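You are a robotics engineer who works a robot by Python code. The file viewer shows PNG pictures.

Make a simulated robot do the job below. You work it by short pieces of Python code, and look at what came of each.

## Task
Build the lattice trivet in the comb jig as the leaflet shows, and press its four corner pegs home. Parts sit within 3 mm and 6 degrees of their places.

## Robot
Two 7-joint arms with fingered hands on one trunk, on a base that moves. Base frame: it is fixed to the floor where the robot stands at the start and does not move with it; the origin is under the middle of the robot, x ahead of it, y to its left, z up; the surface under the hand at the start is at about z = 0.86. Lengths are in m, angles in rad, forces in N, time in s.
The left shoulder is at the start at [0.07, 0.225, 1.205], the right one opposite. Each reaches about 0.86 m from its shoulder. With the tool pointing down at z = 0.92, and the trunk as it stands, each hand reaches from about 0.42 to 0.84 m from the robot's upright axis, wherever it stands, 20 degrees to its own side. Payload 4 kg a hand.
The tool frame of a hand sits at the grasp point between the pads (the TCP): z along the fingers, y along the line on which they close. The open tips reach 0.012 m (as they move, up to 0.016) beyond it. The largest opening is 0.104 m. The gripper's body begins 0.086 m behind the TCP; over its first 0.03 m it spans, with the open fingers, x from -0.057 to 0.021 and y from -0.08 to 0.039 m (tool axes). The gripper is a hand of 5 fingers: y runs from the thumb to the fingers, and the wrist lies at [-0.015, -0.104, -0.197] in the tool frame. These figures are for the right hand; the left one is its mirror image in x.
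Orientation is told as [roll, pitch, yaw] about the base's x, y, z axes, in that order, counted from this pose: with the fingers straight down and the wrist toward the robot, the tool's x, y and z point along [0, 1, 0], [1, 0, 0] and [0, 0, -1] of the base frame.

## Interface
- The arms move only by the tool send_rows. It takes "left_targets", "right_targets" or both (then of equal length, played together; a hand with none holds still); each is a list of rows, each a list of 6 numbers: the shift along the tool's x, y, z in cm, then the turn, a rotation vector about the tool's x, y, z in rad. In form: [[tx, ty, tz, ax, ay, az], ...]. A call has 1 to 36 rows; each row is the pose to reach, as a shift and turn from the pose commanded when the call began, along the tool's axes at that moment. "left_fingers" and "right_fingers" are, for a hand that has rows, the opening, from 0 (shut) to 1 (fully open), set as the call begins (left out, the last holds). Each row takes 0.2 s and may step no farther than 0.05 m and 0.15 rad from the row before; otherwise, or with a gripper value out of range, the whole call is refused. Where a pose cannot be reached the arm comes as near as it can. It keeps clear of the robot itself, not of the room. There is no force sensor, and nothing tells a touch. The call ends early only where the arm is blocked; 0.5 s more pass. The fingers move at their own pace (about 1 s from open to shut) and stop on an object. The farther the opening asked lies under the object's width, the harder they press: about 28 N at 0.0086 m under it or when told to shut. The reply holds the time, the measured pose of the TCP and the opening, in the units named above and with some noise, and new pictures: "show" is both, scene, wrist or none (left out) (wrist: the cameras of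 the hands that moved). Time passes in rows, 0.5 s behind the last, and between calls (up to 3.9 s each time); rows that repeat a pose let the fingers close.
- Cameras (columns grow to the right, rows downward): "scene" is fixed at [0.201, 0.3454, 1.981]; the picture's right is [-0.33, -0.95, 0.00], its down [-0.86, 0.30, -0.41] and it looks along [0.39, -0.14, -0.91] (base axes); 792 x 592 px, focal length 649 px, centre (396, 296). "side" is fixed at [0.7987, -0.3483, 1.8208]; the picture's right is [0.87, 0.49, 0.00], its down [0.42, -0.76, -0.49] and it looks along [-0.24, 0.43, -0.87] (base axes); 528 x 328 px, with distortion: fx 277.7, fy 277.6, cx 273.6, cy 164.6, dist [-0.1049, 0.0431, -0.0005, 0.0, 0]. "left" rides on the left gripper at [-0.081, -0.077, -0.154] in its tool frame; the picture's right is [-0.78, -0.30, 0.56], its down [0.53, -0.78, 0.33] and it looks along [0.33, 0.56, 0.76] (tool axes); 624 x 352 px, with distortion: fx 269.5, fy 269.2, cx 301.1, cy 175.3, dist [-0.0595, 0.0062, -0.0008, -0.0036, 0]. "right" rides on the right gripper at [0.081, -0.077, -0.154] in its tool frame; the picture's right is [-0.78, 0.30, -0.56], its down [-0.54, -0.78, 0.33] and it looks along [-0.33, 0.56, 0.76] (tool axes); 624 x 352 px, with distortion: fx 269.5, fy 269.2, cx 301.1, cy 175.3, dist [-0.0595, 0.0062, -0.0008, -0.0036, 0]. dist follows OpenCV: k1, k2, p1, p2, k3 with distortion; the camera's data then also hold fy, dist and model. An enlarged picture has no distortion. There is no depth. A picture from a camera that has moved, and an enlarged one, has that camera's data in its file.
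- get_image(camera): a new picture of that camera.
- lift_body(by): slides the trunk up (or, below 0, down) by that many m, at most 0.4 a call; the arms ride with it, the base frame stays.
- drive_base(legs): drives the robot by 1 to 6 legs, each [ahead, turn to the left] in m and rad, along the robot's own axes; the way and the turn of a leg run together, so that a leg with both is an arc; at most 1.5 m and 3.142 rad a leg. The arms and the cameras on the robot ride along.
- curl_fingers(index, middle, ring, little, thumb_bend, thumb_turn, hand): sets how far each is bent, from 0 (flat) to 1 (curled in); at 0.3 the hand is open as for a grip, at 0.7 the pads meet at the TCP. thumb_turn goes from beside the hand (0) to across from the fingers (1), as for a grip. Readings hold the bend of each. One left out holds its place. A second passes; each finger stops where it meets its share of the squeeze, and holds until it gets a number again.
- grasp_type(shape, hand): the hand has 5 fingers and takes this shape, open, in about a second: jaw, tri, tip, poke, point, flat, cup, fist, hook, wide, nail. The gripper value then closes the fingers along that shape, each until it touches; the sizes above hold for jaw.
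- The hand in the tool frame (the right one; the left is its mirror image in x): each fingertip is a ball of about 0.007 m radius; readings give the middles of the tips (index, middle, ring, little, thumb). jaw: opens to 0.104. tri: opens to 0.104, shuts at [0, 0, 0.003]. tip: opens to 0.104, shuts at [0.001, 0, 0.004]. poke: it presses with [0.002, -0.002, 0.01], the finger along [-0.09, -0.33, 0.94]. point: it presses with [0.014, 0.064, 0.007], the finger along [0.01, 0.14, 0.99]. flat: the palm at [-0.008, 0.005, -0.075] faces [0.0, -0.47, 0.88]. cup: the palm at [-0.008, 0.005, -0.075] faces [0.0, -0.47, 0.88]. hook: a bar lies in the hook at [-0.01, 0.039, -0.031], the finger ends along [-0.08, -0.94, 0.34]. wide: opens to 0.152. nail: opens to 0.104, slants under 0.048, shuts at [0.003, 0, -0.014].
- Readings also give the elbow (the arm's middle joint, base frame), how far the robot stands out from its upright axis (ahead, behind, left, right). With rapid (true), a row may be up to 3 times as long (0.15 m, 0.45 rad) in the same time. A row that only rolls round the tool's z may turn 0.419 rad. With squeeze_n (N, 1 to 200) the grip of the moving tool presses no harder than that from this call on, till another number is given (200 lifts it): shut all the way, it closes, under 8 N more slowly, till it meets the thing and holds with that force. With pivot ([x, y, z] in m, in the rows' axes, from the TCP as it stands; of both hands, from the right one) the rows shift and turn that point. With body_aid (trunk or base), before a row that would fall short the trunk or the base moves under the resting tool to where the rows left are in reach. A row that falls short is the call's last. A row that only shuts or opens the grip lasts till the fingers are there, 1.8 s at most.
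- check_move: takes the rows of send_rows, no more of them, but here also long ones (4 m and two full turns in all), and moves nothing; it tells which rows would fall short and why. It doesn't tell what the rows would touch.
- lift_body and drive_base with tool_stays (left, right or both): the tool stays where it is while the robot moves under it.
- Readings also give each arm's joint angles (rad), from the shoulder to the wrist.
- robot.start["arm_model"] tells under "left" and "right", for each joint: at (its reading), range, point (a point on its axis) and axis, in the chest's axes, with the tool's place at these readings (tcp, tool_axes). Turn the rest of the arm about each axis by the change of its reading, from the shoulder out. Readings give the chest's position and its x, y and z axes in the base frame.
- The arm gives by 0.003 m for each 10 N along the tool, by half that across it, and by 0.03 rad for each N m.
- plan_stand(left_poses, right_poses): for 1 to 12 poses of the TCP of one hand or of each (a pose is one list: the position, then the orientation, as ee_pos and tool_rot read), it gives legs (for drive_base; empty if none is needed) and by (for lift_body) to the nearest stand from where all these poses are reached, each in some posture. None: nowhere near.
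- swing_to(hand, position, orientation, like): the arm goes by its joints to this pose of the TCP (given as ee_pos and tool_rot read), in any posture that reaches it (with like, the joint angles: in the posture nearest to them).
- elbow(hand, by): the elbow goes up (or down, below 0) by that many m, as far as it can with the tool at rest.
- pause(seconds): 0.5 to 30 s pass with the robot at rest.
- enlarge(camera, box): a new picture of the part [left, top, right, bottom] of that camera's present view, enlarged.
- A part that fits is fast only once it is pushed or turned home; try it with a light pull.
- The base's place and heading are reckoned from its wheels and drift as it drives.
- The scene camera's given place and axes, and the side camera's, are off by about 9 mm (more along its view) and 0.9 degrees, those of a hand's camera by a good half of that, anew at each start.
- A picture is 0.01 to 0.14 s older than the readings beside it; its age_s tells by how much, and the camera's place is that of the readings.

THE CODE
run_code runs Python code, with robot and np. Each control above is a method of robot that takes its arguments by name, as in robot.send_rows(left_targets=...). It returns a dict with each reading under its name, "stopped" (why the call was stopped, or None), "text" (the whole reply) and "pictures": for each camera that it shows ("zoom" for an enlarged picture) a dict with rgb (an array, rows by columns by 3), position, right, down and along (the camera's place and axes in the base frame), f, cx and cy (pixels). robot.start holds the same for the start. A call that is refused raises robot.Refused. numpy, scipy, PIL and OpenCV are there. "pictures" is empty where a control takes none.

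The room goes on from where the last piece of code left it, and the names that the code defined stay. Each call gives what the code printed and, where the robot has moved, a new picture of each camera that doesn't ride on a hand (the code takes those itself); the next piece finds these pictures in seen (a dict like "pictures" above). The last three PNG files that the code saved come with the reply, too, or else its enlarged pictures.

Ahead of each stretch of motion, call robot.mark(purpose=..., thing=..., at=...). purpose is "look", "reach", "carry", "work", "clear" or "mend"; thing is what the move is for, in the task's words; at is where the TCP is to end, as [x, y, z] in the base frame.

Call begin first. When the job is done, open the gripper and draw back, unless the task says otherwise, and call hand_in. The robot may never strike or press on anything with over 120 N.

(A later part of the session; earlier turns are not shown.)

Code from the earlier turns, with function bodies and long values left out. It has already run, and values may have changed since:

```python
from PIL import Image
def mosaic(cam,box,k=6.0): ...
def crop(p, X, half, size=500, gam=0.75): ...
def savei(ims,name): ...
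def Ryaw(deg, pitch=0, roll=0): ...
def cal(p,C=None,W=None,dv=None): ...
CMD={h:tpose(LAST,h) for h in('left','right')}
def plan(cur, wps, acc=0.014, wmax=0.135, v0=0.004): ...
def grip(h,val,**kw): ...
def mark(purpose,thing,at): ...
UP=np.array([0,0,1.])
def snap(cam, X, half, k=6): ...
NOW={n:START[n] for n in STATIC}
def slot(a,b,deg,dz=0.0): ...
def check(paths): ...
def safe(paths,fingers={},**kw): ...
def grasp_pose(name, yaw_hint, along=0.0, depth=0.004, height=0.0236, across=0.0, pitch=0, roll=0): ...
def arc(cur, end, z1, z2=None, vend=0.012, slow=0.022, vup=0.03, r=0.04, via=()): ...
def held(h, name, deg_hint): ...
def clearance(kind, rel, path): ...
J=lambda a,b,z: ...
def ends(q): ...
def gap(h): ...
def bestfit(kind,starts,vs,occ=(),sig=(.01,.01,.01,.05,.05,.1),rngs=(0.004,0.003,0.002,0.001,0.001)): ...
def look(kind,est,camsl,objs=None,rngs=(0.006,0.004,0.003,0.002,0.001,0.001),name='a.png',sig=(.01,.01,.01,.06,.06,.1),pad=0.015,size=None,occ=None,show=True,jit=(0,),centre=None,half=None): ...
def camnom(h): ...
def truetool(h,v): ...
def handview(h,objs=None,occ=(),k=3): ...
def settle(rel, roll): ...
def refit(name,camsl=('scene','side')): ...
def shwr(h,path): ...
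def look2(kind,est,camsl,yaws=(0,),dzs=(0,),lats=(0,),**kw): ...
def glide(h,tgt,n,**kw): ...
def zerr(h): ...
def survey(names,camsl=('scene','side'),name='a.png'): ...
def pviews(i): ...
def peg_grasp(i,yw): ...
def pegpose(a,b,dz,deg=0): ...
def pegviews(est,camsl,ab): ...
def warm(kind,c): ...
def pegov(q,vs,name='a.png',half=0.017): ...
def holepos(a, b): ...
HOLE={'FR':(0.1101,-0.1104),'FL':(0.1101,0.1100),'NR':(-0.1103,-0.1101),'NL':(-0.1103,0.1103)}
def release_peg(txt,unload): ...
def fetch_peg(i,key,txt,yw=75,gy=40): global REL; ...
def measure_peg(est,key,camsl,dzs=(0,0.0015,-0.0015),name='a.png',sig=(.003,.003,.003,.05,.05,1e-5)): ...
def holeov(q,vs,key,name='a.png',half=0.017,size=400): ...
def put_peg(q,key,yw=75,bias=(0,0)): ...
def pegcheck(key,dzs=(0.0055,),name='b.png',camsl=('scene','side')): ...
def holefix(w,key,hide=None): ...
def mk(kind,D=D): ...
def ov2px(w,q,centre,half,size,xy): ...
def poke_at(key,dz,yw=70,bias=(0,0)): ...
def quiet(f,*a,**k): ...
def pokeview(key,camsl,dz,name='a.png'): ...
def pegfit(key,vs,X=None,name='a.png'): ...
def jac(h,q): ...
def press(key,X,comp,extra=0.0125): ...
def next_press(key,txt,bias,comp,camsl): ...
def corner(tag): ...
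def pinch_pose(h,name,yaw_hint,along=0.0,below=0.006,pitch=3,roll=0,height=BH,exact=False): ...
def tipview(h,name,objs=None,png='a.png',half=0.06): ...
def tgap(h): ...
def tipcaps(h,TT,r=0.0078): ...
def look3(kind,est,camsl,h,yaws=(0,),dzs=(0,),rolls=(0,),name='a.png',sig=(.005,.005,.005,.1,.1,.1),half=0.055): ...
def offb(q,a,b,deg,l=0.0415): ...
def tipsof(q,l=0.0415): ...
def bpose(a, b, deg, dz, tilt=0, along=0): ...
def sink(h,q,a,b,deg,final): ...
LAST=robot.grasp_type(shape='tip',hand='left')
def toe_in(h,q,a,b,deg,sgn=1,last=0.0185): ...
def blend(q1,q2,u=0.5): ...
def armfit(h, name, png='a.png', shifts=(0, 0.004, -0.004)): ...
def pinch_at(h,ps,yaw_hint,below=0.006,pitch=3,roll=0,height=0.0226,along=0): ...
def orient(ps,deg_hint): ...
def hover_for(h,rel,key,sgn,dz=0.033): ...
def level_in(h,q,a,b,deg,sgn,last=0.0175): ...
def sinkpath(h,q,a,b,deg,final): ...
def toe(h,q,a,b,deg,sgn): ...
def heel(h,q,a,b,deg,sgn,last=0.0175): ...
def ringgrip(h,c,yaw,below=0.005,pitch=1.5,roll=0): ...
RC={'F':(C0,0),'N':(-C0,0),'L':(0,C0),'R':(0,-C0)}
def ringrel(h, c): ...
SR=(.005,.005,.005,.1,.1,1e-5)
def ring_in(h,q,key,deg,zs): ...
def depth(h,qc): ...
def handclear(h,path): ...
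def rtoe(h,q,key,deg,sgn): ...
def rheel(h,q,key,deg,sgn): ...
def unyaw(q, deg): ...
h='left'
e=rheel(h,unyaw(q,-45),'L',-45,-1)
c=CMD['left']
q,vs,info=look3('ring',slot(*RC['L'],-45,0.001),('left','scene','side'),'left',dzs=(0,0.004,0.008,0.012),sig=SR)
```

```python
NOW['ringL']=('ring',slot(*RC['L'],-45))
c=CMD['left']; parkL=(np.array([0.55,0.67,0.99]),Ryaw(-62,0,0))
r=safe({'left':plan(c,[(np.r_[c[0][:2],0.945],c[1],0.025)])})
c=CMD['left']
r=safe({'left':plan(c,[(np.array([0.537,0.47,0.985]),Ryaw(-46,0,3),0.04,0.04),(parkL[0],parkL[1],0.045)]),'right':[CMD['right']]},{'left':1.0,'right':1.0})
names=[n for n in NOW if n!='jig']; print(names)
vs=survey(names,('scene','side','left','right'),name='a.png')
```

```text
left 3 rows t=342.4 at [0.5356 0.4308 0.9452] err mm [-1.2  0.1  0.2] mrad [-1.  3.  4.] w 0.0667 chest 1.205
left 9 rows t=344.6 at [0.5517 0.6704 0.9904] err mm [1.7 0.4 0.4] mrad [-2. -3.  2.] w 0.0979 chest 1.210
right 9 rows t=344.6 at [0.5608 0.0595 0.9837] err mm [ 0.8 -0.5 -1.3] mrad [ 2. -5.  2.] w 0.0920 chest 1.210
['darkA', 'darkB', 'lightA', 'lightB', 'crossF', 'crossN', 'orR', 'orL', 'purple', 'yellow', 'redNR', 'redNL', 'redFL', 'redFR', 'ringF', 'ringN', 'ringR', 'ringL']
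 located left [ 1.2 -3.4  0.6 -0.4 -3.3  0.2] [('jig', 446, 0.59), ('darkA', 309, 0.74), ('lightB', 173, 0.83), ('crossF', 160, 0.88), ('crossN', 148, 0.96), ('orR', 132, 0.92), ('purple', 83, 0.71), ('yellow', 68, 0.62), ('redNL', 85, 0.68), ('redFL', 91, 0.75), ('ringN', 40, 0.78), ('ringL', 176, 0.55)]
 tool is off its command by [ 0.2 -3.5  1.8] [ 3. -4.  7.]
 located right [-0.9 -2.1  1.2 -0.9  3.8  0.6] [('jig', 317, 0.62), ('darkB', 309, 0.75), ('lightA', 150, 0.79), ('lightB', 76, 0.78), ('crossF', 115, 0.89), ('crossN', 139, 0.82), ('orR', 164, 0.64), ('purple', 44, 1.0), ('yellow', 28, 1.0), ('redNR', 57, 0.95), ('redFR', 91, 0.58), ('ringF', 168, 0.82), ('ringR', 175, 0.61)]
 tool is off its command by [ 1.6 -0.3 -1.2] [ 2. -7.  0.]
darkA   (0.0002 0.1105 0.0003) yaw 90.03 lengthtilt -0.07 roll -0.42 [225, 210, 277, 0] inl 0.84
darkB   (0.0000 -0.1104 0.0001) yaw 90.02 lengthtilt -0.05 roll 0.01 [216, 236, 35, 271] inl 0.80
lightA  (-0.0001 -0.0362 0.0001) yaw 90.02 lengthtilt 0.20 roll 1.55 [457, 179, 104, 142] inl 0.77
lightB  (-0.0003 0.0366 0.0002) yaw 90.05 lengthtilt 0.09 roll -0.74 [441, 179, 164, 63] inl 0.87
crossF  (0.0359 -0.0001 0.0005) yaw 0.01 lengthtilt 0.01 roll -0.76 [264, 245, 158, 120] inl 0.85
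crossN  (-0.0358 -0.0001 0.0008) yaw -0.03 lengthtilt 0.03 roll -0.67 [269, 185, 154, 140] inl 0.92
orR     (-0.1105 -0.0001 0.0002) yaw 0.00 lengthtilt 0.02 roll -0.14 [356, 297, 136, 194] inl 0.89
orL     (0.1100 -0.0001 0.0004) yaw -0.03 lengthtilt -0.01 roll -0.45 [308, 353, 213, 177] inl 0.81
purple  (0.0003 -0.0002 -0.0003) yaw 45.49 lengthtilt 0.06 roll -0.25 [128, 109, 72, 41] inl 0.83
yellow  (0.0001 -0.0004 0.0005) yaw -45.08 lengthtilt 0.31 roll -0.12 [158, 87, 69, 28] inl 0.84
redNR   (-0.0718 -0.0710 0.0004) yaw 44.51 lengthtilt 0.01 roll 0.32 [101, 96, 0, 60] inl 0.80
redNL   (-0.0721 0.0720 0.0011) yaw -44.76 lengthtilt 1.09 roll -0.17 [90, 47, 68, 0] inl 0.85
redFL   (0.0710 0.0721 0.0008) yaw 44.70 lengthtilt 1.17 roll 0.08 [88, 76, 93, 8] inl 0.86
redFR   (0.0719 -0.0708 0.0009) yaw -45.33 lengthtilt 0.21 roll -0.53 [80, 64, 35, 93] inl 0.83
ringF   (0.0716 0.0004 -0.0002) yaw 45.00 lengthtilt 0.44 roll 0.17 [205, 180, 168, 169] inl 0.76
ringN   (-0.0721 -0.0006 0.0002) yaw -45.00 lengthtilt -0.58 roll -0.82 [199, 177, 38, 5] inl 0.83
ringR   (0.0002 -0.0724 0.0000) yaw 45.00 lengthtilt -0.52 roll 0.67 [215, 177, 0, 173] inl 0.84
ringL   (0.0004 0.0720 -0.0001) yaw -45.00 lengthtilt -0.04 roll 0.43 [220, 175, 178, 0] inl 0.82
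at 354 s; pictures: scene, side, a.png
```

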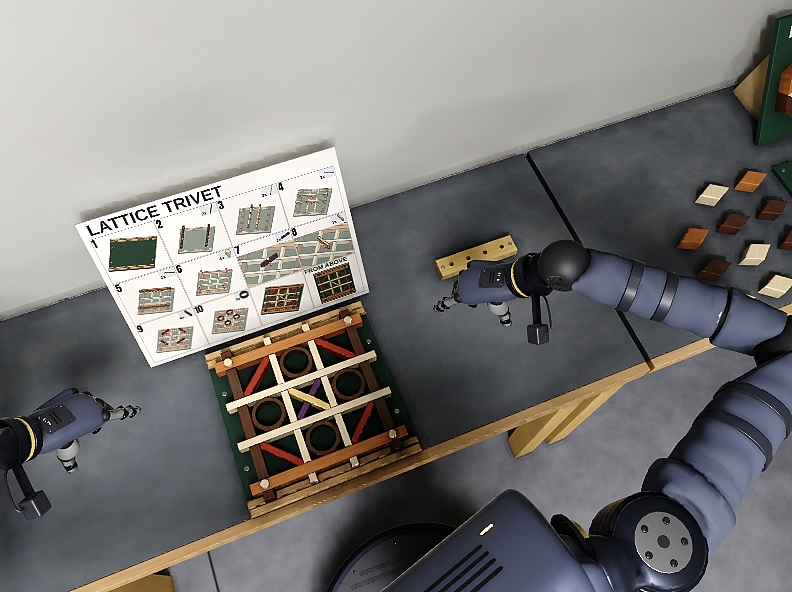

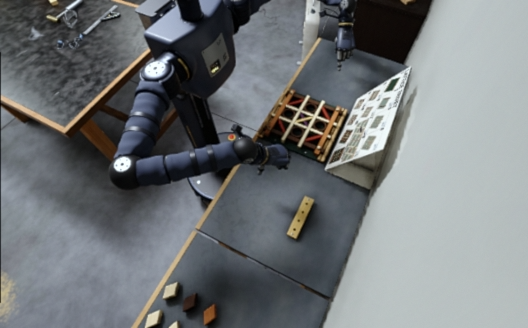

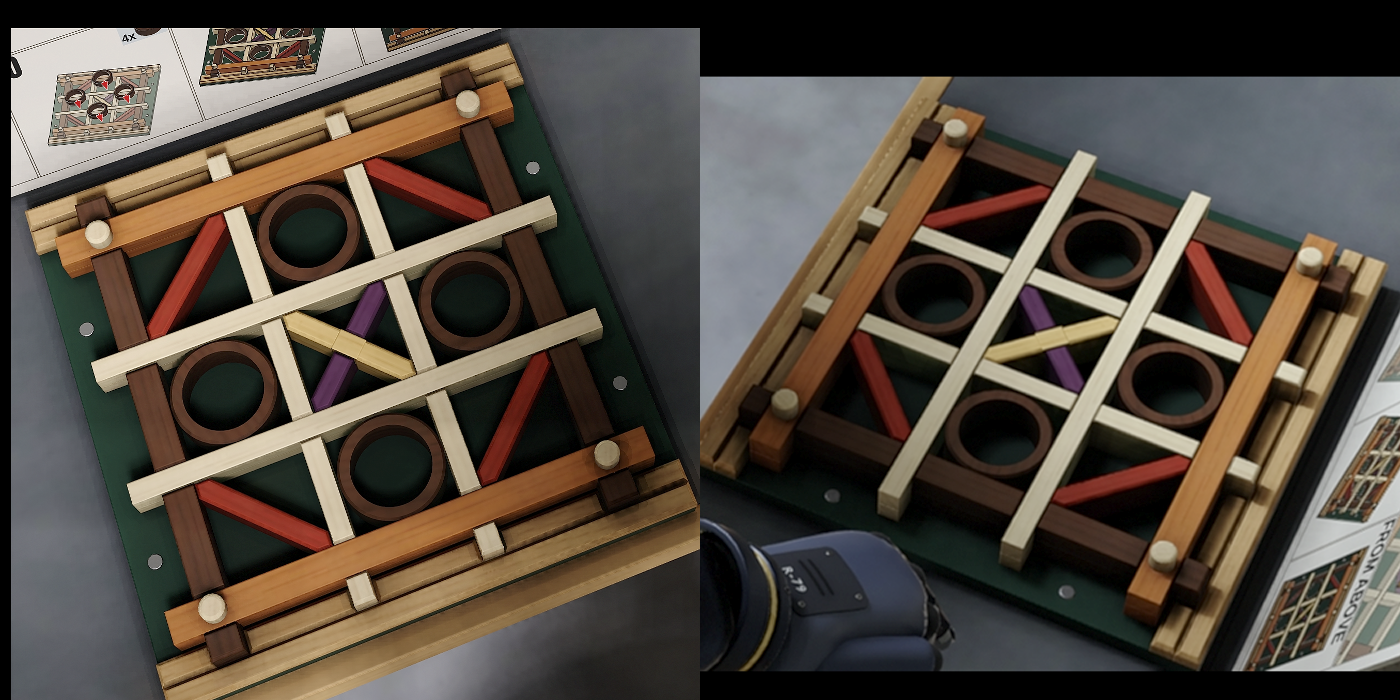

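```python
for k in ['FL','FR','NL','NR']:
    try: pegcheck(k,(0,0.002,0.004))
    except Exception as e: print(k,'ERR',e)
rows=[]
for ks,h in[(('FL','NL'),'left'),(('FR','NR'),'right')]:
    ims=[]
    for k in ks:
        X=J(HOLE[k][0],HOLE[k][1],0.026)
        for cam in (h,'side'):
            v=cal(snap(cam,[X],0.025)); ims.append(crop(v,X,0.028,340))
    rows.append(ims)
savei(rows,'b.png')
m=mosaic('scene',[295,250,375,315],6); A=Image.fromarray(m['rgb']).resize((800,650),Image.LANCZOS)
v=cal(snap('scene',[J(a,b,0.01) for a in(-.15,.15) for b in(-.15,.15)],0.005)); B=crop(v,J(0,0,0.012),0.2,650)
Image.fromarray(np.hstack([np.array(A),B])).save('c.png')
```

```text
FL (0.1100 0.1104 0.0243) yaw -0.00 lengthtilt 0.11 roll 0.36 [55, 36] 0.8
FR (0.1100 -0.1104 0.0244) yaw 0.00 lengthtilt 0.07 roll -0.15 [54, 33] 0.82
NL (-0.1105 0.1102 0.0246) yaw -0.00 lengthtilt 0.26 roll 0.52 [55, 28] 0.87
NR (-0.1103 -0.1104 0.0245) yaw 0.00 lengthtilt 0.42 roll -0.72 [56, 39] 0.92
at 363 s; pictures: b.png, c.png
```

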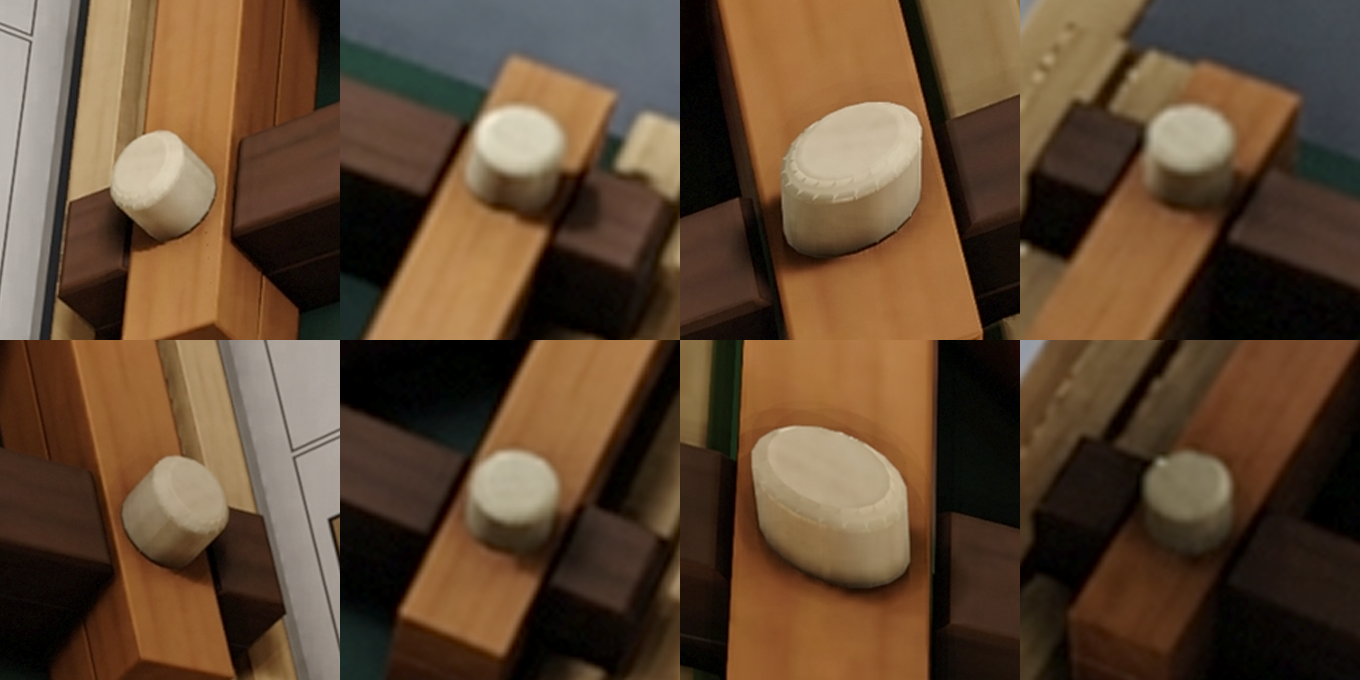

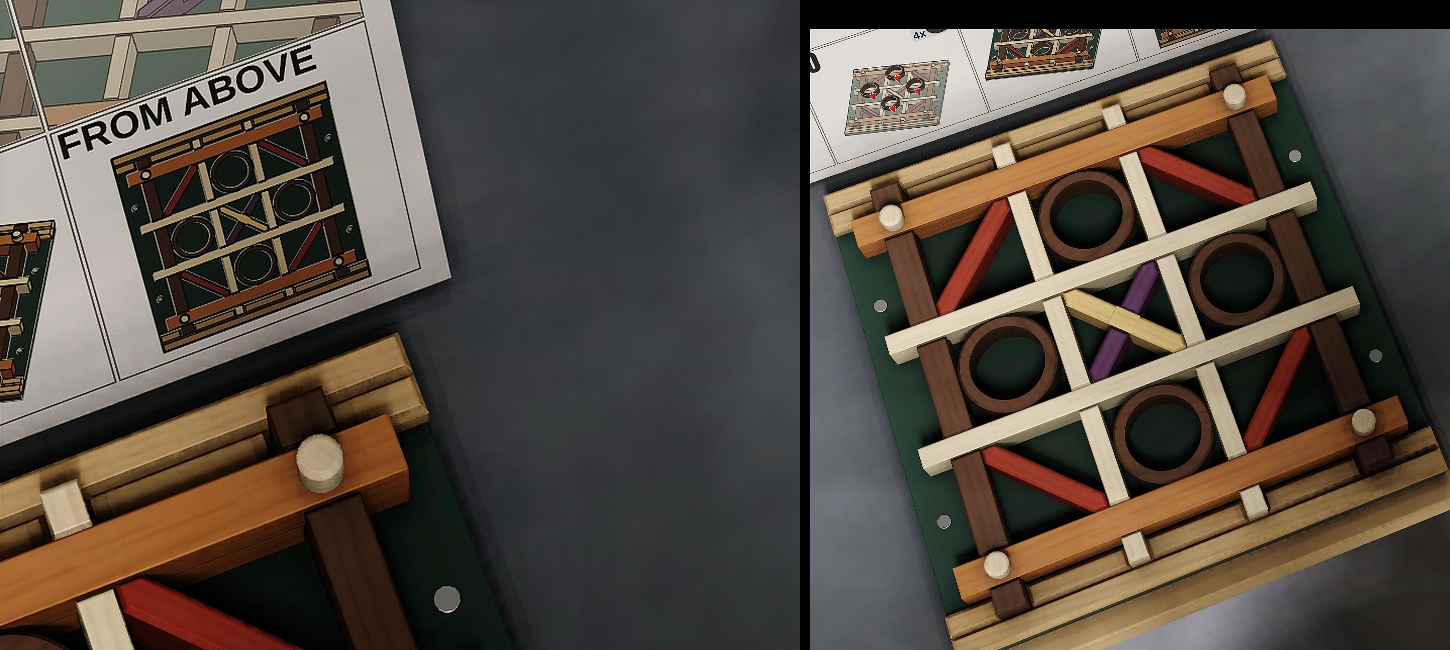

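Request:
hand_in()

```text
Handed in.
```

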